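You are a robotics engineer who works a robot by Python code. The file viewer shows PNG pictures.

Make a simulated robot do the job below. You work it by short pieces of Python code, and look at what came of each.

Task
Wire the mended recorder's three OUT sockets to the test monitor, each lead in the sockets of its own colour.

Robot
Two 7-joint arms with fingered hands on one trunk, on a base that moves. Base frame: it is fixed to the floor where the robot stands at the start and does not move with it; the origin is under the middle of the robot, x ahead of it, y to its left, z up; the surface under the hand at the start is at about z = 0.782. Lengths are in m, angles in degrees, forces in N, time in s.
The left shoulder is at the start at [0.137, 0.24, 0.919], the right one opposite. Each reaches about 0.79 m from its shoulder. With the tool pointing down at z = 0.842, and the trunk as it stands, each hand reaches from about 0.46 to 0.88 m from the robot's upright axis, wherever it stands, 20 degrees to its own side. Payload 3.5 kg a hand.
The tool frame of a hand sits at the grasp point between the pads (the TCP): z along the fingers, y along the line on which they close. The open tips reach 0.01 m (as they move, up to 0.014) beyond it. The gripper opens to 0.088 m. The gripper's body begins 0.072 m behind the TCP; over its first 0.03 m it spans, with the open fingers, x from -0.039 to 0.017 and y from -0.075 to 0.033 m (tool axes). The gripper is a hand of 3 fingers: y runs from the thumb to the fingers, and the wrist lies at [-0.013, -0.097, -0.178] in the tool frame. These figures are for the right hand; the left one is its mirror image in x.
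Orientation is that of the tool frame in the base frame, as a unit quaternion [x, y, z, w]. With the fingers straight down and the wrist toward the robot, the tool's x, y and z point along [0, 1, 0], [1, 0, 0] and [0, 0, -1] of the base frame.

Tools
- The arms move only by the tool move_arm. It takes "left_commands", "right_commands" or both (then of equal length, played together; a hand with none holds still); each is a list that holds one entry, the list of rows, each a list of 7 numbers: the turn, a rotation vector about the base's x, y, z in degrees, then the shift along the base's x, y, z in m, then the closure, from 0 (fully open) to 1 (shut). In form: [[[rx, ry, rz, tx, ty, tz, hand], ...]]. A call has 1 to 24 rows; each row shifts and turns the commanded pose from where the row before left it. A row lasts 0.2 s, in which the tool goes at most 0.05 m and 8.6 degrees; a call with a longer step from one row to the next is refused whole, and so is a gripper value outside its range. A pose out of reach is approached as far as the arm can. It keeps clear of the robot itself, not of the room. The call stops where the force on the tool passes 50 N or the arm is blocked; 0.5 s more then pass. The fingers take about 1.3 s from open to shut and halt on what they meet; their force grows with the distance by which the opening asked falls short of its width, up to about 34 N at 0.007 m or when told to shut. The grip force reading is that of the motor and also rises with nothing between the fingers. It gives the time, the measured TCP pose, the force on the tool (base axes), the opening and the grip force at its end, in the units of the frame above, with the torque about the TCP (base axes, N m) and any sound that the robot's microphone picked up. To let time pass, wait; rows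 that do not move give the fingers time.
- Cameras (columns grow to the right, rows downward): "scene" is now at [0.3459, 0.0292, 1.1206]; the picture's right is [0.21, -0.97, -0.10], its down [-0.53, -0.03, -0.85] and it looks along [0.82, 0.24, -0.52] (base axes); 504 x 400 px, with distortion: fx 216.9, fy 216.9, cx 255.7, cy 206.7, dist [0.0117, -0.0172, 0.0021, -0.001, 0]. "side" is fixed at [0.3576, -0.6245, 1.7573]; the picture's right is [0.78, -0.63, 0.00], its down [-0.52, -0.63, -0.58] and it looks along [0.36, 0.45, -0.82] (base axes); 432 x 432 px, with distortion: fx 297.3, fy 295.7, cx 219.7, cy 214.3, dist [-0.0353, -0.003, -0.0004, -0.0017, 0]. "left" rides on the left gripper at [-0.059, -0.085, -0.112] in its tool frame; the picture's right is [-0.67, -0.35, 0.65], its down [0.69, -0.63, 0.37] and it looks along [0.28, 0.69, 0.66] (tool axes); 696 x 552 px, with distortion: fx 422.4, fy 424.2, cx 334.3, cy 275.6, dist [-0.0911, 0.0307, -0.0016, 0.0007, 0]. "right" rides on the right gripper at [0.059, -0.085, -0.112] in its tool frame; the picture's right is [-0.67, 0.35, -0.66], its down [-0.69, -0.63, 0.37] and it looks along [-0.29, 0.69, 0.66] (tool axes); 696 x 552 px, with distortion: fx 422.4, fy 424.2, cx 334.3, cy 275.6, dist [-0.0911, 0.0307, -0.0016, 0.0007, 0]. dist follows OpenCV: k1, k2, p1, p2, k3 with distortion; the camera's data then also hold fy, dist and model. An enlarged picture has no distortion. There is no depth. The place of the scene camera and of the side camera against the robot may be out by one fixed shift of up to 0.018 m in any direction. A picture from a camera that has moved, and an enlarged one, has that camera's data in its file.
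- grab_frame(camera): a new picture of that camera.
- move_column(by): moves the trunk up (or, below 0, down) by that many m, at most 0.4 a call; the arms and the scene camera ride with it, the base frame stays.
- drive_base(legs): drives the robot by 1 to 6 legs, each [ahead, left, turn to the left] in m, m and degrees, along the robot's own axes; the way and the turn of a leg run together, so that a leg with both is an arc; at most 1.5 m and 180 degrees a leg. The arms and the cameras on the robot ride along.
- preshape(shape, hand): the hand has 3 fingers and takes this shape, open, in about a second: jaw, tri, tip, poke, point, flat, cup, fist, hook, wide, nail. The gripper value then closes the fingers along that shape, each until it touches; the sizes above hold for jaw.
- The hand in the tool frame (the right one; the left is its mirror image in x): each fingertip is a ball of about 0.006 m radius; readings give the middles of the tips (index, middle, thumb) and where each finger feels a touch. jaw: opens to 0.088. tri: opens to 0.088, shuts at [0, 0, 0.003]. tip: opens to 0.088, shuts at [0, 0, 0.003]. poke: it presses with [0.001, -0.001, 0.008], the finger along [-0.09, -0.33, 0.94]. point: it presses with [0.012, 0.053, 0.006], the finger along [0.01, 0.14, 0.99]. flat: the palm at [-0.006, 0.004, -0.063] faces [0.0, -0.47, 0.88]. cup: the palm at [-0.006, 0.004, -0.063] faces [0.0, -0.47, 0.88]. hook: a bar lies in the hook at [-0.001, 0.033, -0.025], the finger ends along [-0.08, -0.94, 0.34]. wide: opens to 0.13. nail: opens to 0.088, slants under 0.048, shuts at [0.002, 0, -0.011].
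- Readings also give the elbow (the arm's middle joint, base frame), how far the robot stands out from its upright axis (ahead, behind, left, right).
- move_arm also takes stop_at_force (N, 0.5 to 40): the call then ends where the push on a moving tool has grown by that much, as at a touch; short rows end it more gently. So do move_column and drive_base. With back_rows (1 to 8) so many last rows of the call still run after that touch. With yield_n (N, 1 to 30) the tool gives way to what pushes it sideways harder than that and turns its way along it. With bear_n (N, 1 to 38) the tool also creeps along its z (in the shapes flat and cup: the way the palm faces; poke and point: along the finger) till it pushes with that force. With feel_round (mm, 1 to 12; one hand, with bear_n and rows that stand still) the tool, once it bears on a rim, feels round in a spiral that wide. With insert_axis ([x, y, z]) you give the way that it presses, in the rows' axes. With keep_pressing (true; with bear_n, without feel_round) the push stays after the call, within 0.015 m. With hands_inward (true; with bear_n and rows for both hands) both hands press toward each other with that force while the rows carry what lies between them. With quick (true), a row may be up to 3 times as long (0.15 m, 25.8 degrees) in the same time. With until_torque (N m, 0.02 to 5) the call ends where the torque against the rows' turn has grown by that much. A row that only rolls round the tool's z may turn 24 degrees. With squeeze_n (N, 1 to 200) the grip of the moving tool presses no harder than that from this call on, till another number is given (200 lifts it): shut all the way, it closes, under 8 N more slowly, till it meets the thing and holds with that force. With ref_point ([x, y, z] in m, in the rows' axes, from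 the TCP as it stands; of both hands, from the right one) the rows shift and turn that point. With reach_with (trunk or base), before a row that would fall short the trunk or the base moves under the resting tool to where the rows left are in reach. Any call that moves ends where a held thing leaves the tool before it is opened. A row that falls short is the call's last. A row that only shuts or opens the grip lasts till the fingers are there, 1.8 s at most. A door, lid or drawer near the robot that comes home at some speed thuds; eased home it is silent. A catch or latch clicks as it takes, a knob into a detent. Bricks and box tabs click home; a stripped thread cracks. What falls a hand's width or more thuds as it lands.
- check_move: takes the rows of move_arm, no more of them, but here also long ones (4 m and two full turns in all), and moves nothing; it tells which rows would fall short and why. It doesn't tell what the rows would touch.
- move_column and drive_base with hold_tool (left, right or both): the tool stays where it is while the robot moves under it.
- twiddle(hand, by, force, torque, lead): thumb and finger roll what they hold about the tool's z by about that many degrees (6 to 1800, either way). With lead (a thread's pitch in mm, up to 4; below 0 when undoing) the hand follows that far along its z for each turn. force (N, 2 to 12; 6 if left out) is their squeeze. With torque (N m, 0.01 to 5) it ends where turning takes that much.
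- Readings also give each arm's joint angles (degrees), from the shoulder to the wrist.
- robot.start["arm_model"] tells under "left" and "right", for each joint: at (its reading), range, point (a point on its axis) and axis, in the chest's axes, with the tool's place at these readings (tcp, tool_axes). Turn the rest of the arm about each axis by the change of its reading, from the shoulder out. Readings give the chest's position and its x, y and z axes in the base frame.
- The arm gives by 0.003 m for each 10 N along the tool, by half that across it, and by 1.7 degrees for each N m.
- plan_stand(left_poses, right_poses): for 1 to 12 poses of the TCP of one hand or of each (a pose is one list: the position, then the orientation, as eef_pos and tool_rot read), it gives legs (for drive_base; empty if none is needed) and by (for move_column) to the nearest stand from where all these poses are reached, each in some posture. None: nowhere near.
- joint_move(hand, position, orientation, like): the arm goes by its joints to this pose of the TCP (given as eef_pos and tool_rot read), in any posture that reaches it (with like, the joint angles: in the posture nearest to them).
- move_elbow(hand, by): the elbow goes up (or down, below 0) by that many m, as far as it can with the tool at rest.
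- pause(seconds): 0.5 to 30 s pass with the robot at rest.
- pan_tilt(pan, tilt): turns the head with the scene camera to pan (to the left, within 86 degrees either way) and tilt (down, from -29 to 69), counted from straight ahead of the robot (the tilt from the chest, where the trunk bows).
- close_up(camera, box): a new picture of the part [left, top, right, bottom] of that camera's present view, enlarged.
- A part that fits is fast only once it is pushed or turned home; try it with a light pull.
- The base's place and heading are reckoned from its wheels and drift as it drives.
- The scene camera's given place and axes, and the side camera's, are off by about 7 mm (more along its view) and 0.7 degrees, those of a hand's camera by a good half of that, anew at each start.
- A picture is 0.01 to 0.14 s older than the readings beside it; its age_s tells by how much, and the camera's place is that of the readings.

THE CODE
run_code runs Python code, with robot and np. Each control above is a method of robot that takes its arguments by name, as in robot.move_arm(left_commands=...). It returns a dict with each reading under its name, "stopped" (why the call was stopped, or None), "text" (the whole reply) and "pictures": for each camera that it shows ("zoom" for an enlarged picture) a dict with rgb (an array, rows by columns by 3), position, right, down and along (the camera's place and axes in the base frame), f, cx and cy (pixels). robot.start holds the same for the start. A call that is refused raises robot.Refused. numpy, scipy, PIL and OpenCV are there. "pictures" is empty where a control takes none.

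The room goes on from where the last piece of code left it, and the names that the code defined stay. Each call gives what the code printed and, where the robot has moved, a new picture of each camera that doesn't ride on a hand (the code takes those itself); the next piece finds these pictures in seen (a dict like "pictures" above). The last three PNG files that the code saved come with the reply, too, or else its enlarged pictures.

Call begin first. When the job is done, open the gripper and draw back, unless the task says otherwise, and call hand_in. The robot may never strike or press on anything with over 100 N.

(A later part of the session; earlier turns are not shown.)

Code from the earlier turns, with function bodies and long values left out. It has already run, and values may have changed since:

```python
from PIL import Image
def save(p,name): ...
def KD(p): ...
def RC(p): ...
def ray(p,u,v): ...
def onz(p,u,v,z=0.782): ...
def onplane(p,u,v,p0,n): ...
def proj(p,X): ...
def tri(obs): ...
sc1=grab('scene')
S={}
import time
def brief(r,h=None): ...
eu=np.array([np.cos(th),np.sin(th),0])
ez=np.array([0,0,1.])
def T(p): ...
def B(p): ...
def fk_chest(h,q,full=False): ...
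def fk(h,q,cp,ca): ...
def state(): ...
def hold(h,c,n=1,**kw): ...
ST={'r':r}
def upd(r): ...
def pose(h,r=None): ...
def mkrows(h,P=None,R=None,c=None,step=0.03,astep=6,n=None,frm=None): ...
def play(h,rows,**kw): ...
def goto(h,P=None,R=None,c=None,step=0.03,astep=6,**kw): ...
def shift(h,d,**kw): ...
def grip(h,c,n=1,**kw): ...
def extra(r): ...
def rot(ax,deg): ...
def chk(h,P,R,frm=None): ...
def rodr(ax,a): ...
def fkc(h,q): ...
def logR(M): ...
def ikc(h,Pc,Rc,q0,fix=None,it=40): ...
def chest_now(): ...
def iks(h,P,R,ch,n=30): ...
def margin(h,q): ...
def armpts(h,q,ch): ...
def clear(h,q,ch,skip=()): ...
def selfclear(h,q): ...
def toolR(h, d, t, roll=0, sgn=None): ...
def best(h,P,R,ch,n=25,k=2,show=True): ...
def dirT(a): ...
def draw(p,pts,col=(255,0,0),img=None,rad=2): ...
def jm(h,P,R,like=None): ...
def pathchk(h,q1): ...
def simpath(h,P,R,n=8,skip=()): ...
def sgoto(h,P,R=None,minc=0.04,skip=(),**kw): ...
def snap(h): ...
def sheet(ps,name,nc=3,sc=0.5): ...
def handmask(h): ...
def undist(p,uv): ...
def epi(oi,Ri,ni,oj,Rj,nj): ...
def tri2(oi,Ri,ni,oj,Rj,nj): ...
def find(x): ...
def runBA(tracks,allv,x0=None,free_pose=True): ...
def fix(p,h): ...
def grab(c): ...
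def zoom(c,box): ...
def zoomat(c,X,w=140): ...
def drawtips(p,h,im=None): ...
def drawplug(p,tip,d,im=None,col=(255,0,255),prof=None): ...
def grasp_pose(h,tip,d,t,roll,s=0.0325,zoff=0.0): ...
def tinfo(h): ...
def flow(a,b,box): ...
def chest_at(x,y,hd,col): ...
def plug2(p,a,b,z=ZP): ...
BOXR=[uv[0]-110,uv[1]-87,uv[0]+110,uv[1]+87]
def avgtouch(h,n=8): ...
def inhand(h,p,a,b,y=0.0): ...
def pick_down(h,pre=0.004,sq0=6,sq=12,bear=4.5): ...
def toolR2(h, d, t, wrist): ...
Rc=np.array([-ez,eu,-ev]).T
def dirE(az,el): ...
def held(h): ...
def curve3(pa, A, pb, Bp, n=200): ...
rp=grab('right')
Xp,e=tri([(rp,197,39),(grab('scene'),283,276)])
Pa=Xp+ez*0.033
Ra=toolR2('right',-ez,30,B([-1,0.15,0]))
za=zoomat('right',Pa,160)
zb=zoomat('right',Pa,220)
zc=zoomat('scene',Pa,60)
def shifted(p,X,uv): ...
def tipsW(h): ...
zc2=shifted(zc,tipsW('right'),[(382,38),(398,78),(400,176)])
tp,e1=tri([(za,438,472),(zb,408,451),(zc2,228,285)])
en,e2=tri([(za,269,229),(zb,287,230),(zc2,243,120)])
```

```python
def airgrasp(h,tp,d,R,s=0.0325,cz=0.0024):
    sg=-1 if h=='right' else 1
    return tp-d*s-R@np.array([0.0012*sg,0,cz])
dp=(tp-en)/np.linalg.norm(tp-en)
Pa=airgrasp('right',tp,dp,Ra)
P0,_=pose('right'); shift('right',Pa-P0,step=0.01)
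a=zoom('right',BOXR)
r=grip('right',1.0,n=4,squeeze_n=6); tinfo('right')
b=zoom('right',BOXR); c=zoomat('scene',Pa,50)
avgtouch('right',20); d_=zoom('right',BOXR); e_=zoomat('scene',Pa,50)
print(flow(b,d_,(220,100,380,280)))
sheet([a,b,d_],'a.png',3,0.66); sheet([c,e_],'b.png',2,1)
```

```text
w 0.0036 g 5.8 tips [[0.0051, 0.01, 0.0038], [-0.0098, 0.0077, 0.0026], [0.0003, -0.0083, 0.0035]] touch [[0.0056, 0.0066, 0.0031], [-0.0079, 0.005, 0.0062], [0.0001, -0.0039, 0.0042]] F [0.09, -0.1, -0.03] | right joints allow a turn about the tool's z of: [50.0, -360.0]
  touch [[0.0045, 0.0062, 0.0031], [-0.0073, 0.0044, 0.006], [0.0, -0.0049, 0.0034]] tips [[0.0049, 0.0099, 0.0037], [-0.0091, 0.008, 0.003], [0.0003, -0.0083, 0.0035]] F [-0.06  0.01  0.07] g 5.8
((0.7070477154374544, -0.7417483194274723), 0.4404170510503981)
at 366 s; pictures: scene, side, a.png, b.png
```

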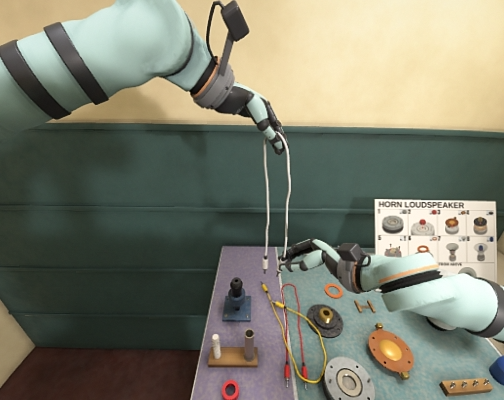

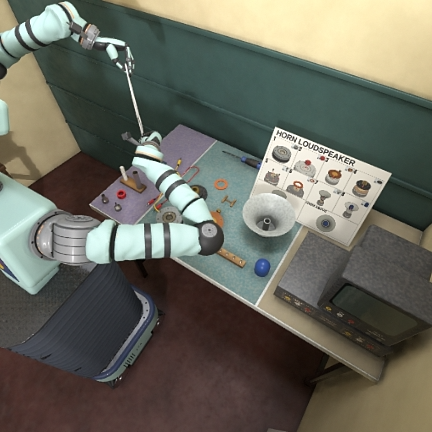

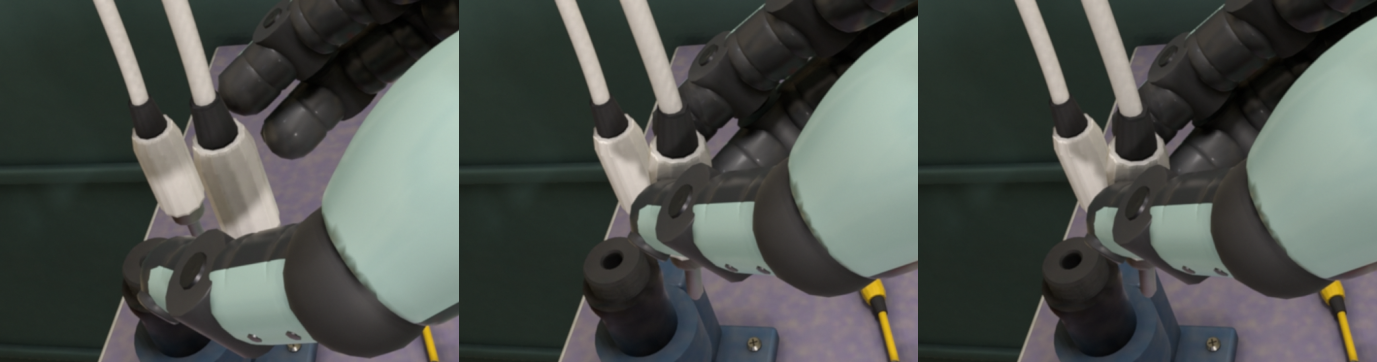

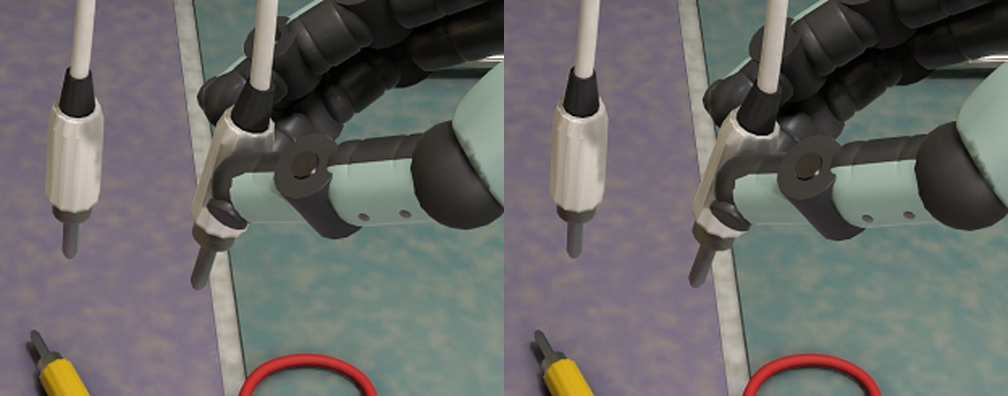

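```python
A=[];C=[]
for sq in (10,16,25):
    r=grip('right',1.0,n=4,squeeze_n=sq); c0=zoomat('scene',Pa,50); avgtouch('right',8)
    A.append(zoom('right',BOXR)); C+= [c0,zoomat('scene',Pa,50)]
    if not held('right'): break
sheet(A,'a.png',3,0.66); sheet(C[0::2]+C[1::2],'b.png',len(A),0.9)
```

```text
touch [[0.004, 0.0071, 0.0027], [-0.0071, 0.0049, 0.0072], [0.0002, -0.0049, 0.004]] tips [[0.0033, 0.0108, 0.0036], [-0.0084, 0.0091, 0.0028], [0.0, -0.0082, 0.0034]] F [ 0.05 -0.08  0.13] g 10.2
  touch [[0.0046, 0.007, 0.0029], [-0.0063, 0.0051, 0.0069], [0.0006, -0.0046, 0.003]] tips [[0.0054, 0.0101, 0.0032], [-0.0085, 0.0076, 0.0034], [0.0006, -0.0076, 0.0027]] F [-0.19 -0.12 -0.07] g 16.1
  touch [[0.0049, 0.0078, 0.0038], [nan, nan, nan], [-0.0005, -0.0018, 0.0026]] tips [[0.0062, 0.0103, 0.004], [-0.0091, -0.0001, 0.0006], [-0.0011, -0.0046, 0.0018]] F [ 0.15 -0.04 -0.05] g 25.0
at 382 s; pictures: scene, side, a.png, b.png
```

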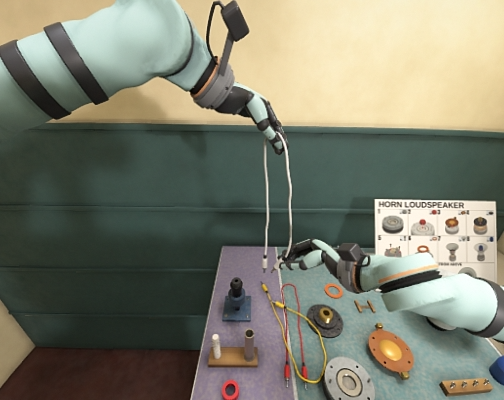

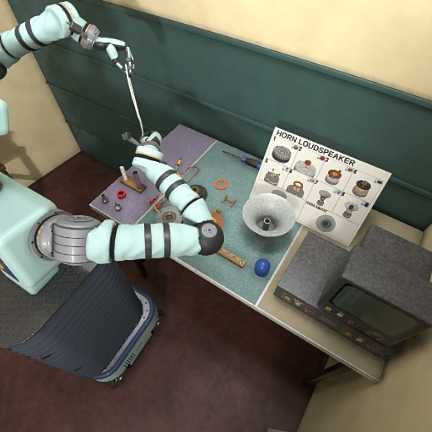

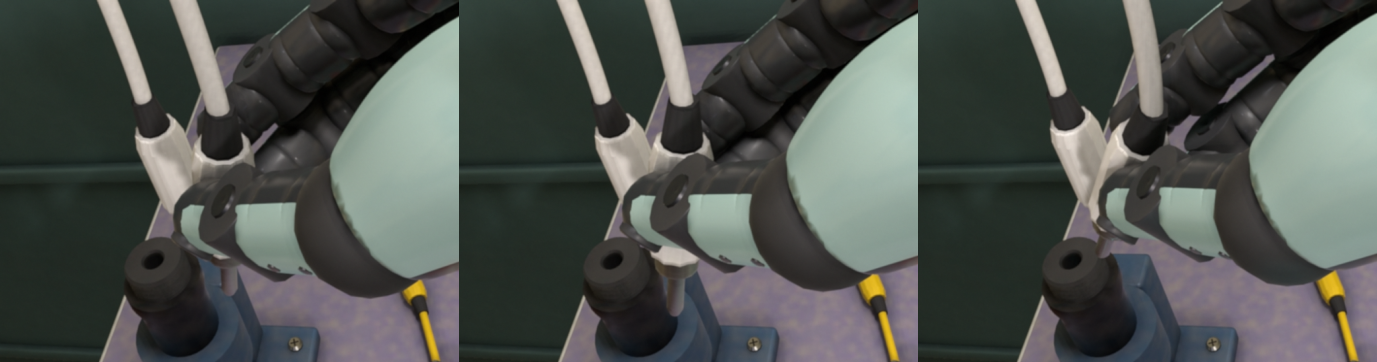

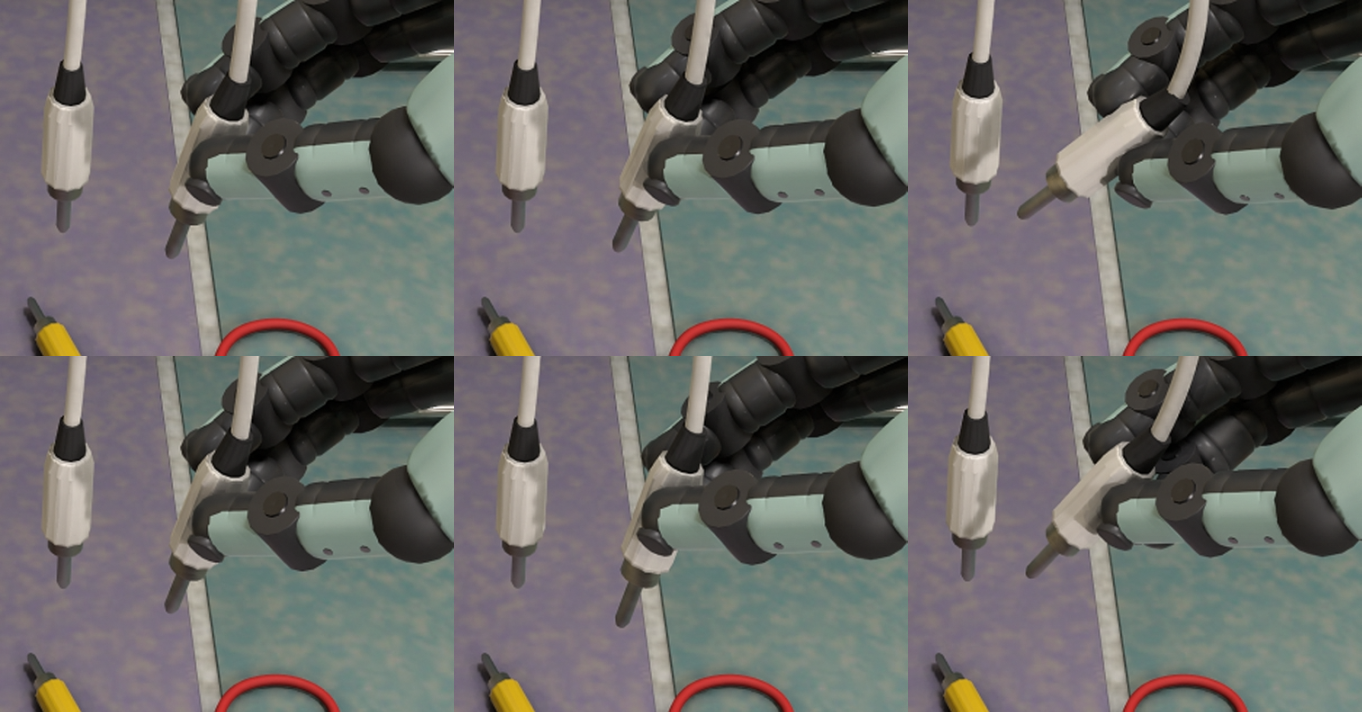

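```python
grip('right',1.0,n=2,squeeze_n=8); grip('right',0.6,n=2,squeeze_n=200)
shift('right',-Ra[:,2]*0.08,step=0.03)
t0=time.time(); res=[]
SS={k:S[k]+[0,0,-0.006] for k in S}
def bestfam(h,P,R,ch,seeds):
    cp,C=ch; out=[]
    for q0 in seeds:
        q=ikc(h,C.T@(P-cp),C.T@R,q0)
        if q is not None:
            c=clear(h,q,ch,skip=('rec','mon','table')); out.append((min(margin(h,q).min()/25,c[0]/0.04,selfclear(h,q)/0.04),q,margin(h,q).min(),c))
    out.sort(key=lambda o:-o[0]); return out[0] if out else None
seeds=[[50,0,20,88,72,-150,-60],[60,20,-20,90,90,-110,-30],[80,30,-50,90,110,-90,-20],[100,30,-80,90,120,-70,-30]]
for u in (-0.05,0.02,0.1):
 for v in (-0.4,-0.48):
  for hd in (-10,-25,-40):
   for col in (0.15,0.28):
    b=B([u,v,0]); ch=chest_at(b[0],b[1],hd+17.8,col); sc=[]
    for k,roll in [('oy',-15),('or',-15),('my',-20),('mr',-25)]:
        o=bestfam('right',SS[k]-0.025*eu,toolR('right',eu,30,roll),ch,seeds)
        sc.append(o)
    if all(sc): res.append((min(o[0] for o in sc),u,v,hd,col,sc))
res.sort(key=lambda x:-x[0])
for x in res[:8]:
    print(round(x[0],2),x[1:5]); 
    for o in (x[5][0],x[5][3]): print('     ',np.round(o[1]),round(o[2]),o[3])
print(time.time()-t0)
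```

```text
1.12 (0.02, -0.4, -10, 0.28)
      [ 29.  26. -10.  86.  78. -92. -69.] 49 (np.float64(0.045), 'low', 13)
      [  42.   19.   30.   73.   69. -124.  -88.] 40 (np.float64(0.045), 'door', 6)
1.0 (0.1, -0.4, -40, 0.28)
      [ 44.   6. -28.  71.  77. -93. -79.] 29 (np.float64(0.045), 'low', 13)
      [  59.    4.    8.   51.   63. -110.  -99.] 27 (np.float64(0.043), 'door', 6)
0.95 (0.1, -0.4, -25, 0.28)
      [ 31.  19. -20.  90.  78. -96. -69.] 42 (np.float64(0.045), 'low', 13)
      [  44.   10.   20.   76.   71. -128.  -87.] 33 (np.float64(0.051), 'door', 6)
0.88 (-0.05, -0.4, -25, 0.15)
      [  67.   17.  -18.   74.   88. -106.  -57.] 40 (np.float64(0.045), 'low', 13)
      [  82.   14.   24.   51.   64. -128.  -81.] 36 (np.float64(0.035), 'door', 6)
0.82 (0.02, -0.4, -25, 0.28)
      [ 45.  12. -19.  66.  76. -89. -79.] 35 (np.float64(0.045), 'low', 13)
      [  59.   13.   15.   48.   61. -106.  -99.] 36 (np.float64(0.033), 'door', 6)
0.78 (-0.05, -0.4, -10, 0.28)
      [  43.    5.   17.   64.   58. -101.  -86.] 28 (np.float64(0.045), 'low', 13)
      [  55.   24.   23.   46.   60. -104. -100.] 44 (np.float64(0.031), 'door', 6)
0.52 (0.02, -0.4, -40, 0.15)
      [  70.    7.  -26.   75.   89. -107.  -58.] 30 (np.float64(0.045), 'low', 13)
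      [  85.    3.   15.   50.   67. -127.  -81.] 26 (np.float64(0.034), 'door', 6)
0.43 (0.02, -0.48, -10, 0.28)
      [  28.   -7.   11.   90.   55. -111.  -75.] 16 (np.float64(0.045), 'low', 13)
      [  38.   10.   25.   85.   67. -128.  -77.] 33 (np.float64(0.026), 'door', 6)
6.03725528717041
at 386 s; pictures: scene, side
```

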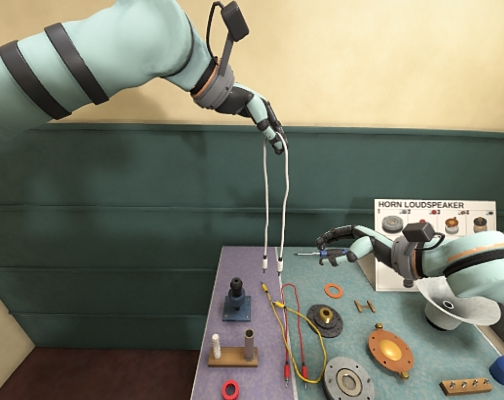

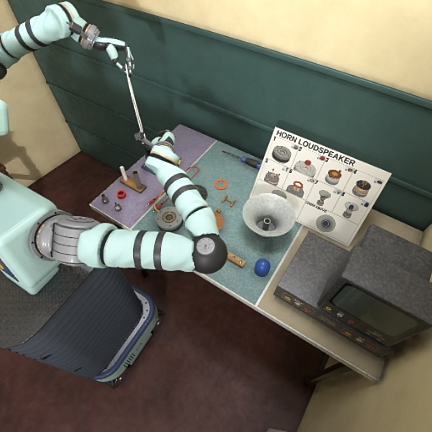

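```python
r=sgoto('left',B([0.60,0.05,1.29]),rot(ez,-15)@rot(eu,50)@Rc,minc=0.03,step=0.012,astep=4)
r=sgoto('right',B([0.62,-0.20,1.08]),toolR('right',dirT(15),35,-20),minc=0.03,step=0.03,astep=7); brief(ST['r'])
r=upd(robot.move_elbow(hand='right',by=-0.2)); brief(r,'right'); print(r['stands out'],extra(r))
def legto(u,v,hdT):
    x,y,hd=ST['r']['robot x, y, heading']; b=B([u,v,0]); d=rot(ez,-hd)@(b-np.array([x,y,0])); return [[float(d[0]),float(d[1]),0.0],[0.0,0.0,float(hdT+17.8-hd)]]
print(legto(0.08,-0.25,-20))
```

```text
t=394.8 stopped=None base=[0.1666, 0.0535, 20.5] chest=[0.1826, 0.057, 1.1436] travel=[-0.221, 0.234]
 left: pos=[0.5566, 0.2286, 1.2924] q=[0.648, 0.681, -0.236, 0.248] F=[0.8, 0.3, -0.5] w=0.0001 g=20.3 j=[120.9, 72.1, -65.8, 107.5, 133.8, -67.8, 87.0] elb=[0.2627, 0.5361, 1.3128]
 right: pos=[0.6515, 0.0006, 1.0815] q=[-0.318, 0.885, -0.078, 0.33] F=[-0.3, 0.5, 0.3] w=0.0355 g=0.0 j=[66.1, 85.3, -30.9, 129.5, 124.1, -84.5, -31.3] elb=[0.5373, -0.3526, 1.1822]
t=396.3 stopped=None base=[0.1666, 0.0535, 20.5] chest=[0.184, 0.0567, 1.1441] travel=[-0.221, 0.234]
 right: pos=[0.6515, 0.0016, 1.0831] q=[-0.317, 0.886, -0.077, 0.328] F=[0.0, -0.4, 0.3] w=0.0356 g=0.1 j=[52.6, 44.2, 3.5, 128.6, 145.3, -153.7, 9.3] elb=[0.5764, -0.2325, 1.0184]
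[0.479, 0.258, 0.484, 0.485] right hand out of reach, approached as far as the arm can: row 1
[[-0.10665110430661762, -0.24525839720422596, 0.0], [0.0, 0.0, -22.7]]
at 396 s; pictures: scene, side
```

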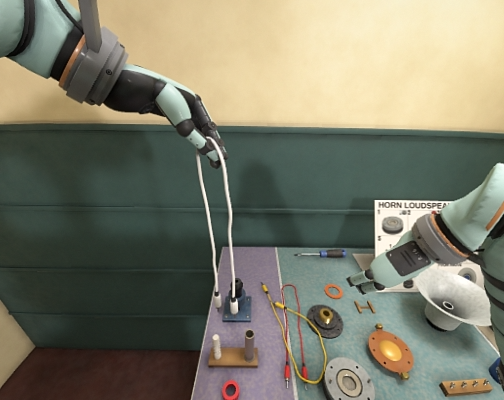

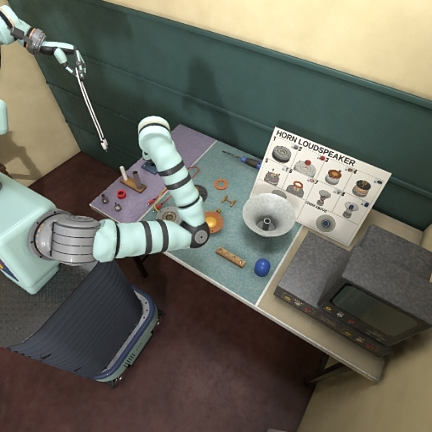

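```python
r=upd(robot.drive_base(legs=legto(0.08,-0.25,-20))); brief(r); print(r['stands out'],extra(r))
upd(robot.pan_tilt(pan=-50,tilt=35)); d1=grab('scene'); save(d1,'a.png')
upd(robot.pan_tilt(pan=-25,tilt=25)); 
save(grab('right'),'b.png'); save(grab('left'),'c.png')
```

```text
t=399.7 stopped=None base=[0.1574, -0.2238, -1.6] chest=[0.1729, -0.2216, 1.1443] travel=[-0.221, 0.234]
 left: pos=[0.5839, -0.2024, 1.291] q=[0.765, 0.545, -0.279, 0.198] F=[-0.1, 0.8, -1.6] w=0.0001 g=20.3 j=[120.9, 72.2, -65.8, 107.6, 133.7, -67.8, 87.0] elb=[0.4271, 0.188, 1.3103]
 right: pos=[0.5846, -0.4486, 1.0837] q=[-0.141, 0.931, -0.139, 0.307] F=[-0.1, 0.0, -0.1] w=0.0356 g=0.2 j=[52.7, 44.4, 3.2, 128.6, 145.3, -153.6, 9.4] elb=[0.4331, -0.6387, 1.0219]
[0.479, 0.253, 0.484, 0.485]
at 403 s; pictures: scene, side, a.png, b.png, c.png
```

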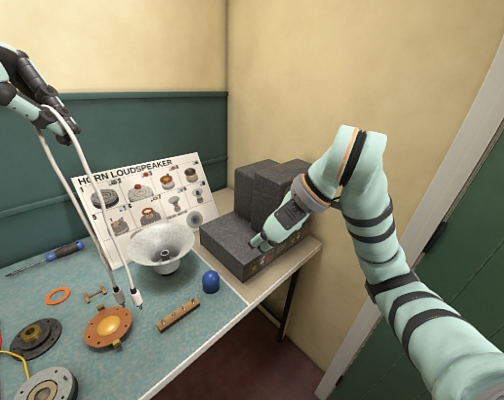

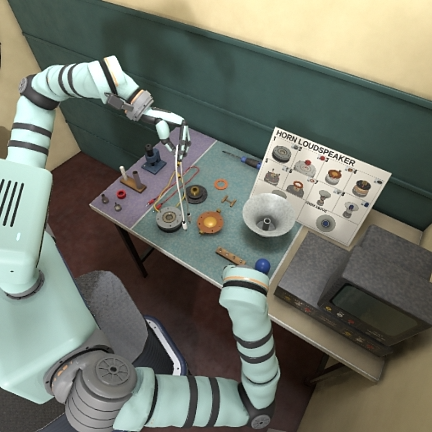

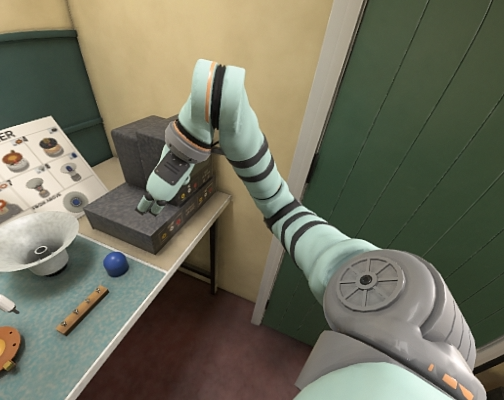

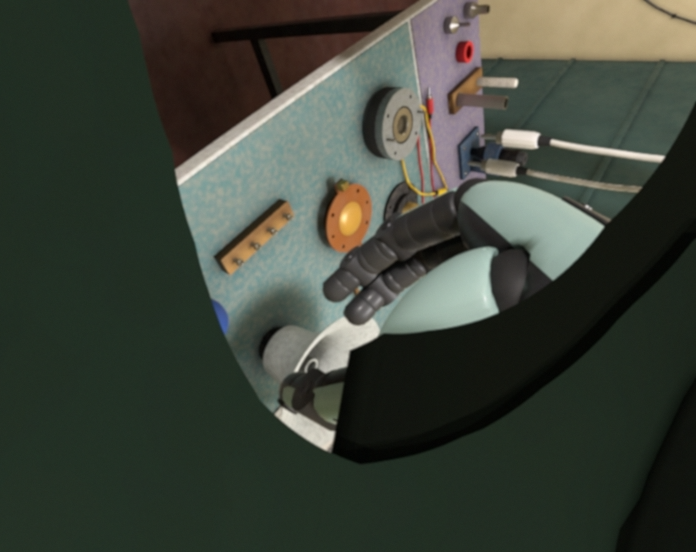

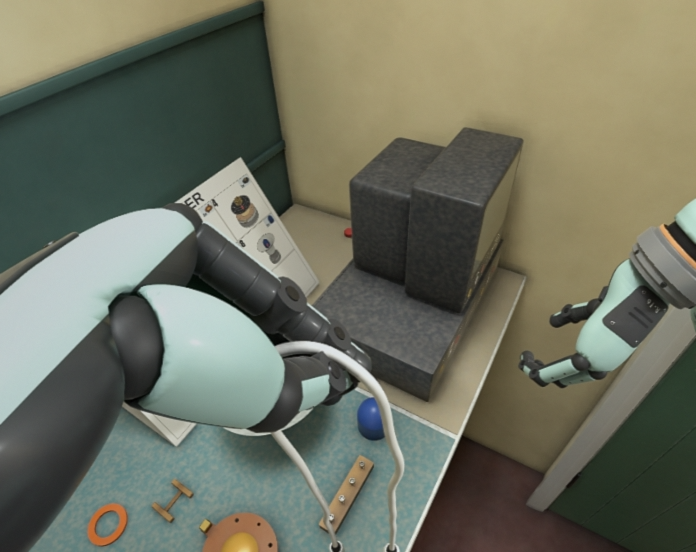

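```python
d2=grab('scene'); lp=grab('left')
print('frame foot',T(onz(d1,252,323,0)),T(onz(d1,259,326,0)),T(onz(d1,310,346,0)),T(onz(lp,527,507,0)),T(onz(lp,540,514,0)),T(onz(lp,640,550,0)))
print('wall foot',T(onz(d1,220,287,0)),T(onz(d1,255,302,0)),T(onz(lp,470,436,0)),T(onz(lp,545,472,0)))
X,e=tri([(d1,314,168),(d2,436,238)]); print('hinge',T(X),e)
X,e=tri([(d1,252,323),(lp,527,507)]); print('foot',T(X),e)
X,e=tri([(d1,231,195),(lp,526,276)]); print('table corner',T(X),e)
r=upd(robot.move_elbow(hand='right',by=0.05)); brief(r,'right'); print(r['stands out'])
save(grab('right'),'b.png')
```

```text
frame foot [ 0.2535 -0.9254  0.    ] [ 0.2097 -0.9266  0.    ] [-0.0916 -0.9439 -0.    ] [ 0.2481 -0.9187  0.    ] [ 0.2082 -0.9177  0.    ] [-0.0638 -0.96    0.    ]
wall foot [ 0.5296 -1.0468  0.    ] [ 0.2829 -1.0489  0.    ] [ 0.4825 -1.0542  0.    ] [ 0.2274 -1.054   0.    ]
hinge [ 0.1942 -1.0628  0.9917] [0.0021, 0.0021]
foot [ 0.2517 -0.912   0.0239] [0.0035, 0.0035]
table corner [ 0.4785 -1.0313  0.7883] [0.0028, 0.0028]
t=403.9 stopped=None base=[0.1574, -0.2238, -1.5] chest=[0.1726, -0.2221, 1.142] travel=[-0.221, 0.234]
 right: pos=[0.5843, -0.4491, 1.0836] q=[-0.142, 0.93, -0.142, 0.307] F=[0.4, -0.3, 0.6] w=0.0356 g=0.2 j=[53.2, 60.6, -6.0, 128.6, 129.8, -121.5, -11.9] elb=[0.399, -0.6914, 1.0744]
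[0.478, 0.253, 0.483, 0.543]
at 404 s; pictures: scene, side, b.png
```

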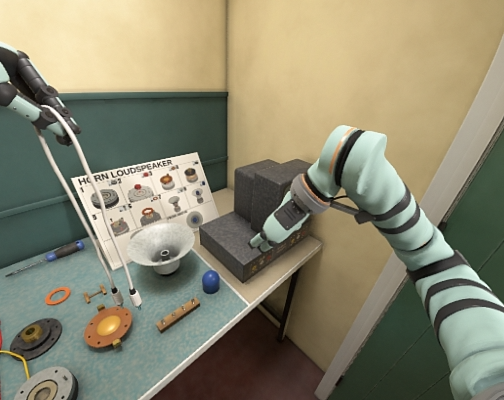

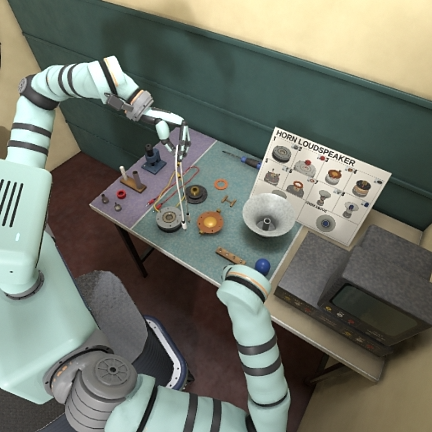

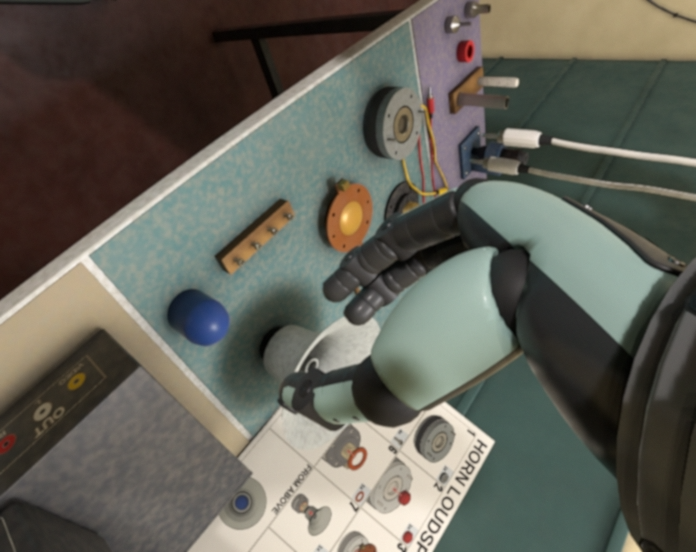

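```python
for a in [(252,323),(293,157),(334,0)]: print(T(onplane(d1,*a,B([0.2525,0,0]),eu)))
for a in [(527,507),(696,300)]: print(T(onplane(lp,*a,B([0.25,0,0]),eu)))
for a in [(315,392),(420,232),(504,60)]: print(T(onplane(d2,*a,B([0.25,0,0]),eu)))
print(tri([(d1,314,168),(sc1,0,0)])[0]*0)
X,e=tri([(d2,436,238),(ims_old:=d1,314,168)]); 
print(T(onplane(d1,314,168,B([0.2,0,0]),eu)))
```

```text
[ 0.2525 -0.9175  0.0194]
[ 0.2525 -0.918   1.0824]
[ 0.2525 -0.9539  1.3934]
[ 0.25   -0.9127  0.0138]
[ 0.25   -0.8711  0.9772]
[ 0.25   -0.7246  0.4918]
[ 0.25   -4.6811 -0.928 ]
[ 0.25   -1.0868  1.4139]
[ 0. -0.  0.]
[ 0.2    -1.478   0.7812]
at 404 s; pictures: none, as the robot has not moved
```

```python
r=upd(robot.move_column(by=0.03,hold_tool='left'))
ch=chest_now()
for k,roll in [('oy',-15),('mr',-25)]:
    o=bestfam('right',SS[k]-0.025*eu,toolR('right',eu,30,roll),ch,seeds); print(k,np.round(o[1]),o[2:])
V=[]
for P,R in [((0.42,-0.70,0.95),toolR('right',dirT(0),45,-15)),((0.43,-0.80,0.93),toolR('right',dirT(-15),50,-15))]:
    r=sgoto('right',B(P),R,minc=0.04,step=0.03,astep=6)
    if r: brief(r,'right'); V.append(grab('right'))
sheet(V,'a.png',2,1)
```

```text
oy [  38.    8.   27.   80.   77. -130.  -84.] (np.float64(31.26633033782875), (np.float64(0.045), 'low', 13))
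mr [  58.   31.   33.   43.   65. -119. -109.] (np.float64(41.16974905367161), (np.float64(0.078), 'wall', 15))
NOT MOVED ((np.float64(0.036), 'door', 4), 17, array([ 17.,  74., -13., 114., 114., -63., -88.])) every row is in reach
NOT MOVED ((np.float64(0.034), 'door', 8), 18, array([ 13.,  72.,  -9., 101., 111., -55., -96.])) every row is in reach
Traceback (most recent call last):
  File "code75", line 10, in <module>
    sheet(V,'a.png',2,1)
    ~~~~~^^^^^^^^^^^^^^^
  File "code17", line 33, in sheet
    H=max(i.shape[0] for i in ims);W=max(i.shape[1] for i in ims); nr=(len(ims)+nc-1)//nc; o=np.zeros((H*nr,W*nc,3),np.uint8)
ValueError: max() iterable argument is empty
at 406 s; pictures: scene, side
```

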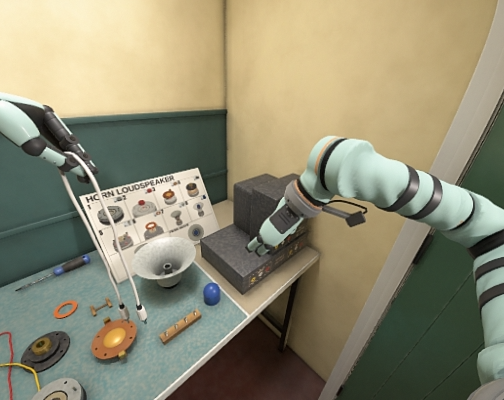

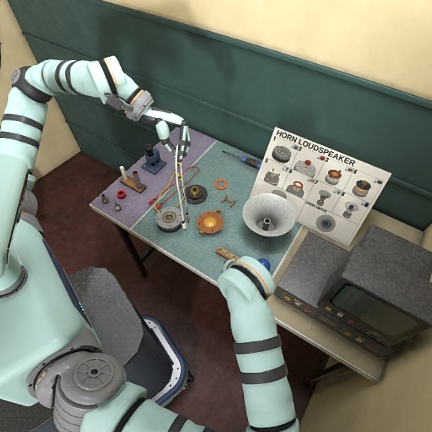

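```python
r=upd(robot.move_elbow(hand='right',by=-0.07)); brief(r,'right')
V=[]
for P,R in [((0.42,-0.70,0.95),toolR('right',dirT(-5),45,-15)),((0.43,-0.80,0.93),toolR('right',dirT(-15),50,-15))]:
    r=sgoto('right',B(P),R,minc=0.028,step=0.03,astep=6)
    if r: brief(r,'right'); print(r['stands out'],clear('right',r['right_joint angles'],chest_now())); V.append(grab('right'))
if V: sheet(V,'a.png',2,1)
```

```text
t=406.8 stopped=None base=[0.1574, -0.2238, -1.5] chest=[0.1625, -0.2218, 1.1743] travel=[-0.251, 0.204]
 right: pos=[0.5844, -0.4497, 1.1138] q=[-0.142, 0.931, -0.139, 0.307] F=[0.3, -0.4, -1.2] w=0.0355 g=0.0 j=[53.6, 66.1, -12.2, 126.7, 126.0, -110.4, -19.4] elb=[0.3778, -0.706, 1.1335]
t=409.6 stopped=None base=[0.1574, -0.2238, -1.5] chest=[0.1614, -0.2219, 1.175] travel=[-0.251, 0.204]
 right: pos=[0.6132, -0.5375, 0.9498] q=[-0.153, 0.905, -0.078, 0.391] F=[-0.2, -0.4, -0.2] w=0.0355 g=0.0 j=[15.3, 42.2, 11.1, 117.2, 105.8, -103.2, -69.0] elb=[0.2687, -0.6655, 0.9591]
[0.485, 0.253, 0.486, 0.514] (np.float64(0.111), 'door', 9)
t=410.9 stopped=None base=[0.1574, -0.2238, -1.5] chest=[0.1634, -0.2227, 1.1742] travel=[-0.251, 0.204]
 right: pos=[0.6567, -0.6319, 0.9294] q=[-0.079, 0.898, -0.106, 0.421] F=[0.2, 0.3, 0.1] w=0.0355 g=0.1 j=[16.3, 39.4, 19.7, 101.4, 101.1, -98.6, -84.7] elb=[0.2739, -0.66, 0.9528]
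[0.527, 0.253, 0.485, 0.527] (np.float64(0.032), 'door', 9)
at 411 s; pictures: scene, side, a.png
```

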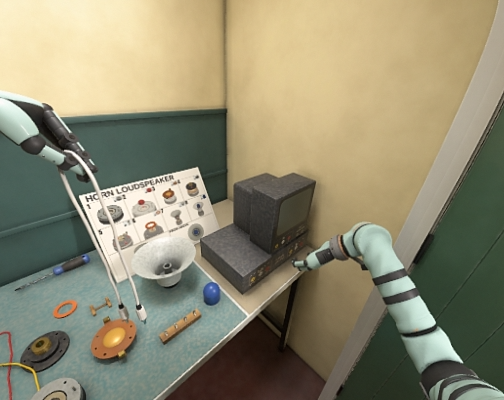

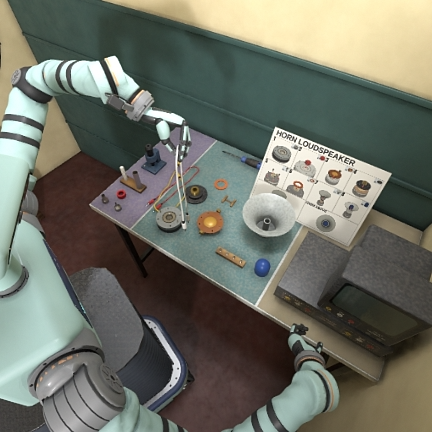

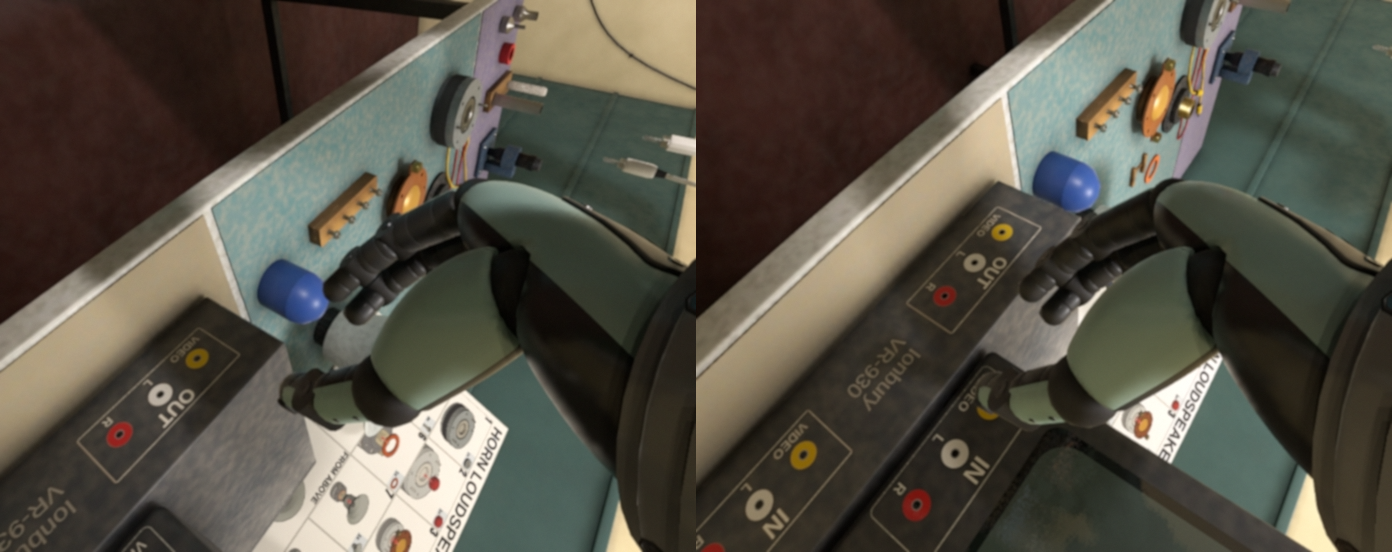

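```python
S0={}
for n,a,b in [('oy',(197,358),(306,232)),('ow',(160,394),(279,262)),('or',(120,434),(249,296))]:
    S0[n],e=tri([(V[0],*a),(V[1],*b)]); print(n,T(S0[n]),e)
za=zoomat('right',S0['ow'],170); save(za,'a.png')
r=sgoto('right',B([0.46,-0.72,0.90]),toolR('right',dirT(0),45,-15),minc=0.028,step=0.03,astep=6)
V.append(grab('right')); zb=zoomat('right',S0['ow'],200); save(zb,'b.png'); save(V[-1],'c.png'); brief(ST['r'],'right')
```

```text
oy [ 0.5357 -0.7048  0.8298] [0.0001, 0.0001]
ow [ 0.5341 -0.7386  0.8309] [0.0001, 0.0001]
or [ 0.5365 -0.7716  0.8296] [0.0, 0.0]
t=412.1 stopped=None base=[0.1574, -0.2238, -1.5] chest=[0.1618, -0.2213, 1.1748] travel=[-0.251, 0.204]
 right: pos=[0.6578, -0.5432, 0.9019] q=[-0.188, 0.897, -0.063, 0.395] F=[-0.5, 0.6, 0.9] w=0.0355 g=0.1 j=[20.3, 35.7, 9.2, 102.1, 102.8, -103.7, -84.1] elb=[0.2983, -0.6372, 0.9445]
at 412 s; pictures: scene, side, a.png, b.png, c.png
```

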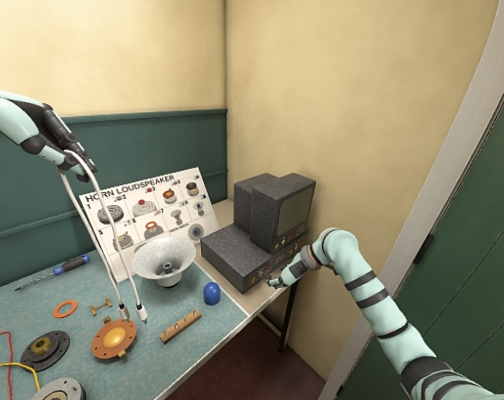

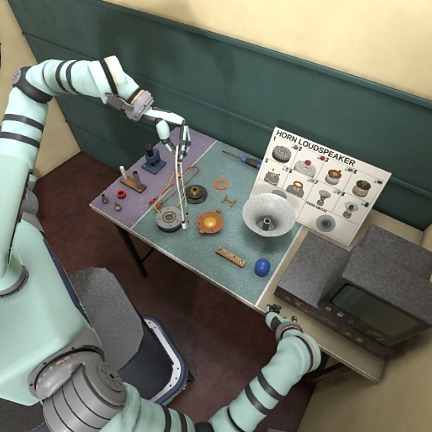

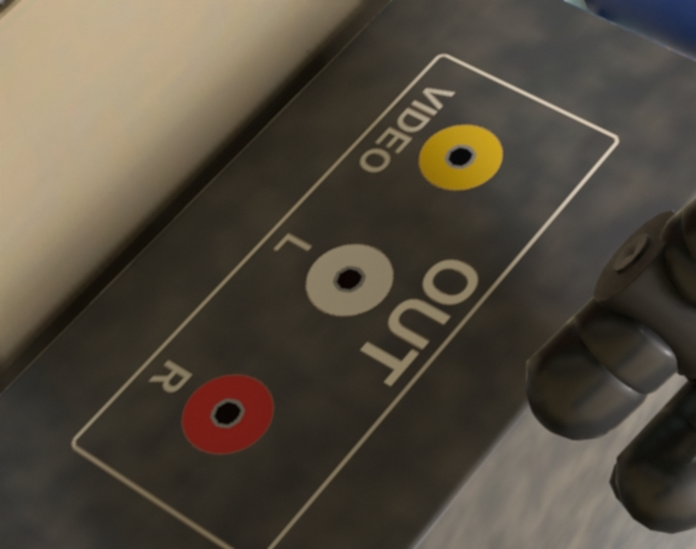

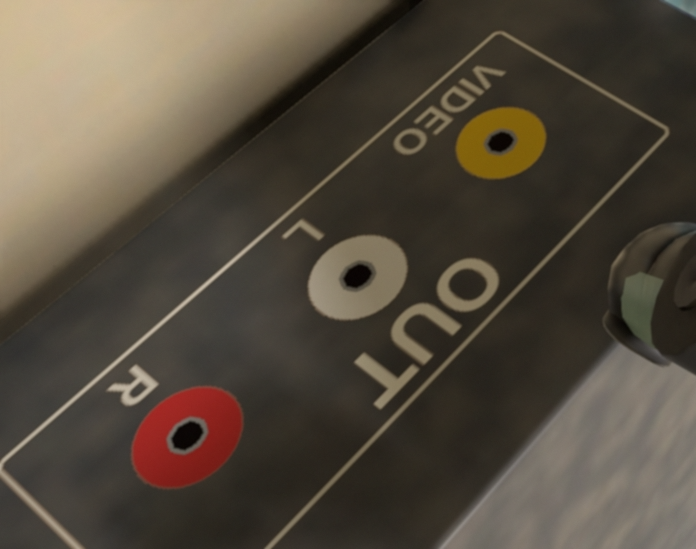

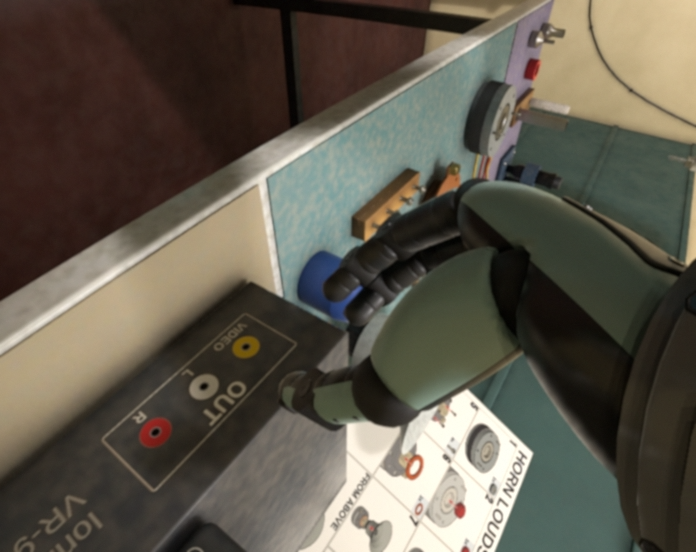

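```python
for n,a,b,c in [('oy',(460.5,156.5),(500.5,142),(197,358)),('ow',(349,279),(357,276),(160,394)),('or',(228,413),(187,435),(120,434))]:
    S0[n],e=tri([(za,*a),(zb,*b),(V[0],*c)]); print(n,T(S0[n]),e)
r=sgoto('right',B([0.45,-0.65,1.0]),toolR('right',dirT(0),40,-10),minc=0.028,step=0.03,astep=6)
r=sgoto('left',B([0.57,-0.42,1.30]),rot(ez,-25)@rot(eu,50)@Rc,minc=0.03,step=0.01,astep=3)
upd(robot.pause(seconds=2)); upd(robot.pan_tilt(pan=-5,tilt=30))
Pl,Rl=pose('left'); Xg=Pl+B([-0.012,-0.012,-0.235])
Ra=toolR2('right',-ez,24,B([-np.cos(np.radians(20)),np.sin(np.radians(20)),0]))
Pp=Xg-Ra[:,2]*0.10
print(simpath('right',Pp,Ra),chk('right',Pp,Ra))
brief(ST['r'])
```

```text
oy [ 0.5363 -0.705   0.8298] [0.0005, 0.0008, 0.0003]
ow [ 0.5358 -0.7386  0.8299] [0.0004, 0.0006, 0.0003]
or [ 0.5365 -0.7718  0.8295] [0.0003, 0.0004, 0.0002]
((np.float64(0.094), 'door', 4), 26, array([ 39.,  46., -13., 118.,  84., -63.,  91.])) every row is in reach
right fingertips at the last pose, as now bent (base frame): [[0.684, -0.33, 1.109], [0.682, -0.336, 1.096], [0.635, -0.331, 1.105]]
t=419.3 stopped=None base=[0.1574, -0.2238, -1.5] chest=[0.1624, -0.2212, 1.1737] travel=[-0.251, 0.204]
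 left: pos=[0.6714, -0.2273, 1.3012] q=[0.705, 0.621, -0.257, 0.225] F=[0.9, 0.1, -0.3] w=0.0001 g=20.2 j=[118.3, 60.7, -72.5, 94.2, 120.0, -65.0, 93.1] elb=[0.4525, 0.1478, 1.3456]
 right: pos=[0.6271, -0.4827, 1.0006] q=[-0.174, 0.92, -0.027, 0.349] F=[-0.7, -0.5, 0.9] w=0.0355 g=0.0 j=[28.7, 47.6, 2.1, 115.5, 115.7, -105.8, -54.6] elb=[0.3293, -0.675, 0.9986]
at 419 s; pictures: scene, side
```

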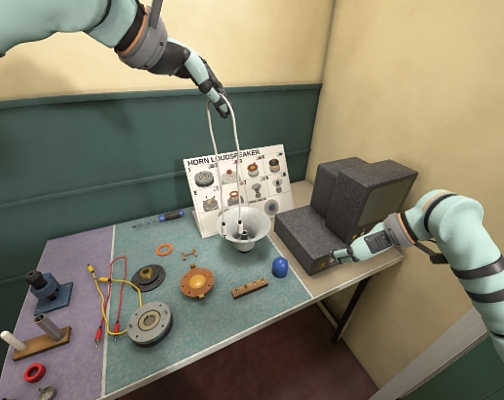

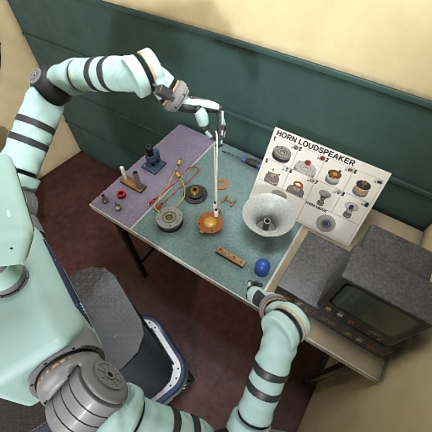

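```python
r=sgoto('right',Pp,Ra,minc=0.028,step=0.03,astep=7); upd(robot.pause(seconds=1)); brief(ST['r'],'right')
za=zoomat('right',Xg,200); save(za,'a.png')
r=sgoto('right',Xg-Ra[:,2]*0.045,Ra,step=0.02); upd(robot.pause(seconds=1))
zb=zoomat('right',Xg,260); save(zb,'b.png')
zc=zoomat('scene',Xg,60); Image.fromarray(drawtips(zc,'right')).save('c.png')
```

```text
t=425.1 stopped=None base=[0.1574, -0.2238, -1.5] chest=[0.1624, -0.2223, 1.1762] travel=[-0.251, 0.204]
 right: pos=[0.6596, -0.3335, 1.106] q=[0.604, 0.581, 0.391, -0.38] F=[0.9, 0.0, -0.2] w=0.0355 g=0.1 j=[38.0, 44.4, -11.4, 118.7, 84.2, -65.7, 91.4] elb=[0.3727, -0.6518, 1.0093]
at 428 s; pictures: scene, side, a.png, b.png, c.png
```

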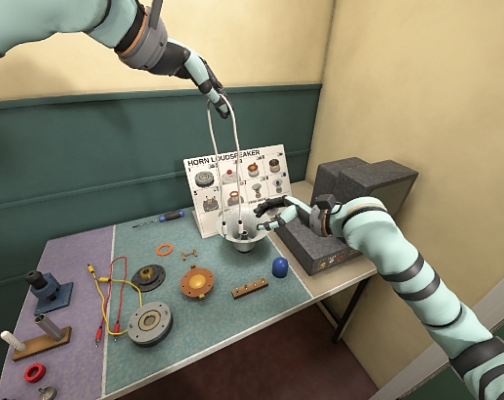

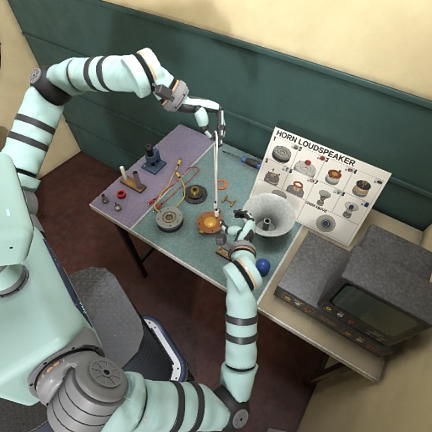

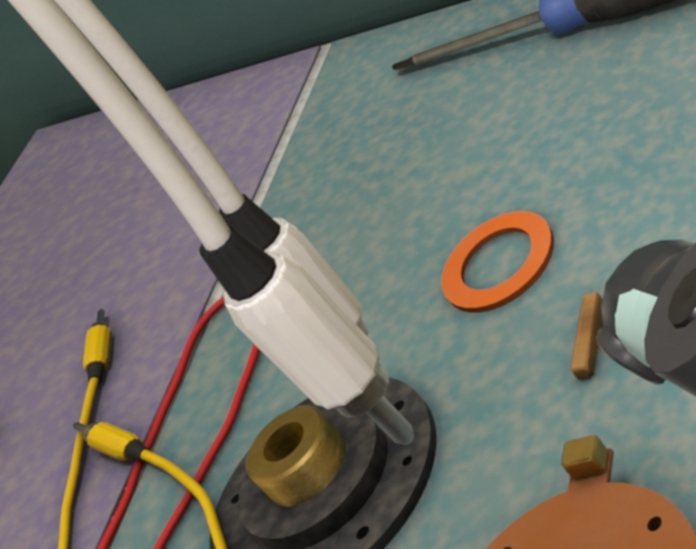

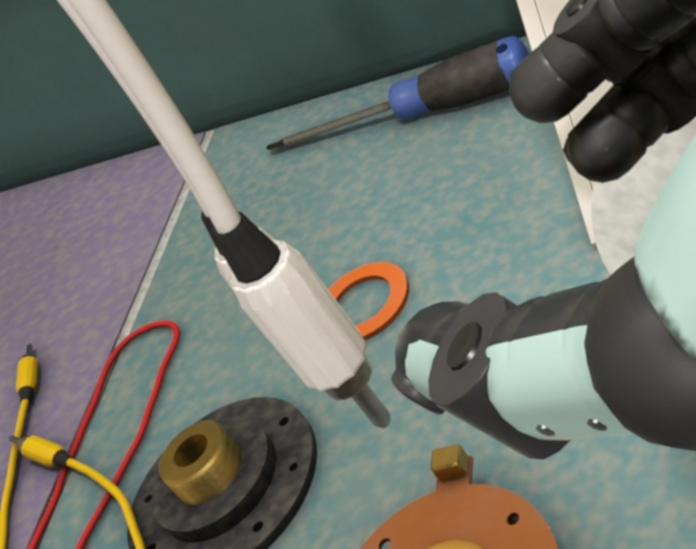

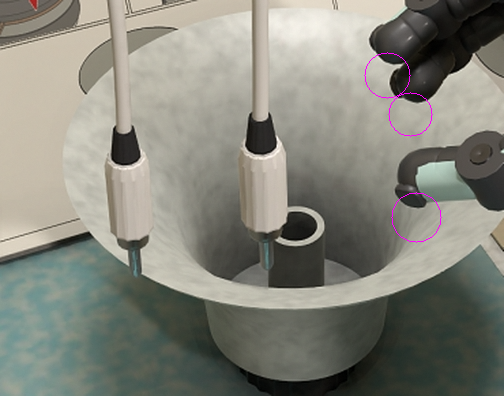

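```python
zc2=shifted(zc,tipsW('right'),[(392,42),(412,80),(420,173)])
tp,e1=tri([(za,406,438),(zb,383,422),(zc2,267,268)]); en,e2=tri([(za,218,241),(zb,226,221),(zc2,260,116)]); print(T(tp),T(en),np.linalg.norm(tp-en),e1,e2)
dp=(tp-en)/np.linalg.norm(tp-en); print(T(dp)); tp=(tp+en)/2+dp*0.02625
Pa=airgrasp('right',tp,dp,Ra,s=0.033,cz=0.0026)
shift('right',Pa-pose('right')[0],step=0.01)
grip('right',0.78,n=2); a=zoom('right',BOXR); c0=zoomat('scene',Pa,50)
r=grip('right',1.0,n=4,squeeze_n=5); tinfo('right')
r=grip('right',1.0,n=4,squeeze_n=10); avgtouch('right',6)
b=zoom('right',BOXR); c=zoomat('scene',Pa,50)
sheet([a,b],'a.png',2,0.9); sheet([c0,c],'b.png',2,1)
```

```text
shift [  3.0554 -37.3367]
[ 0.5442 -0.4308  1.0419] [ 0.5427 -0.4302  1.0943] 0.05238211750040489 [0.0016, 0.0011, 0.001] [0.0019, 0.0012, 0.0014]
[ 0.0284 -0.0111 -0.9995]
  w 0.0063 g 5.1 tips [[0.0049, 0.0098, 0.0027], [-0.0095, 0.009, 0.0031], [0.0006, -0.009, 0.0036]] touch [[0.0036, 0.0061, 0.0025], [-0.0088, 0.0041, 0.0052], [0.0008, -0.005, 0.0036]] F [-0.01, 0.12, -0.16] | right joints allow a turn about the tool's z of: [60.0, -30.0]
  touch [[0.0048, 0.0061, 0.0018], [-0.0092, 0.005, 0.0059], [0.0011, -0.0048, 0.003]] tips [[0.0049, 0.0098, 0.0027], [-0.0101, 0.0075, 0.003], [0.0003, -0.0088, 0.0033]] F [-0.12 -0.15 -0.04] g 10.1
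at 436 s; pictures: scene, side, a.png, b.png
```

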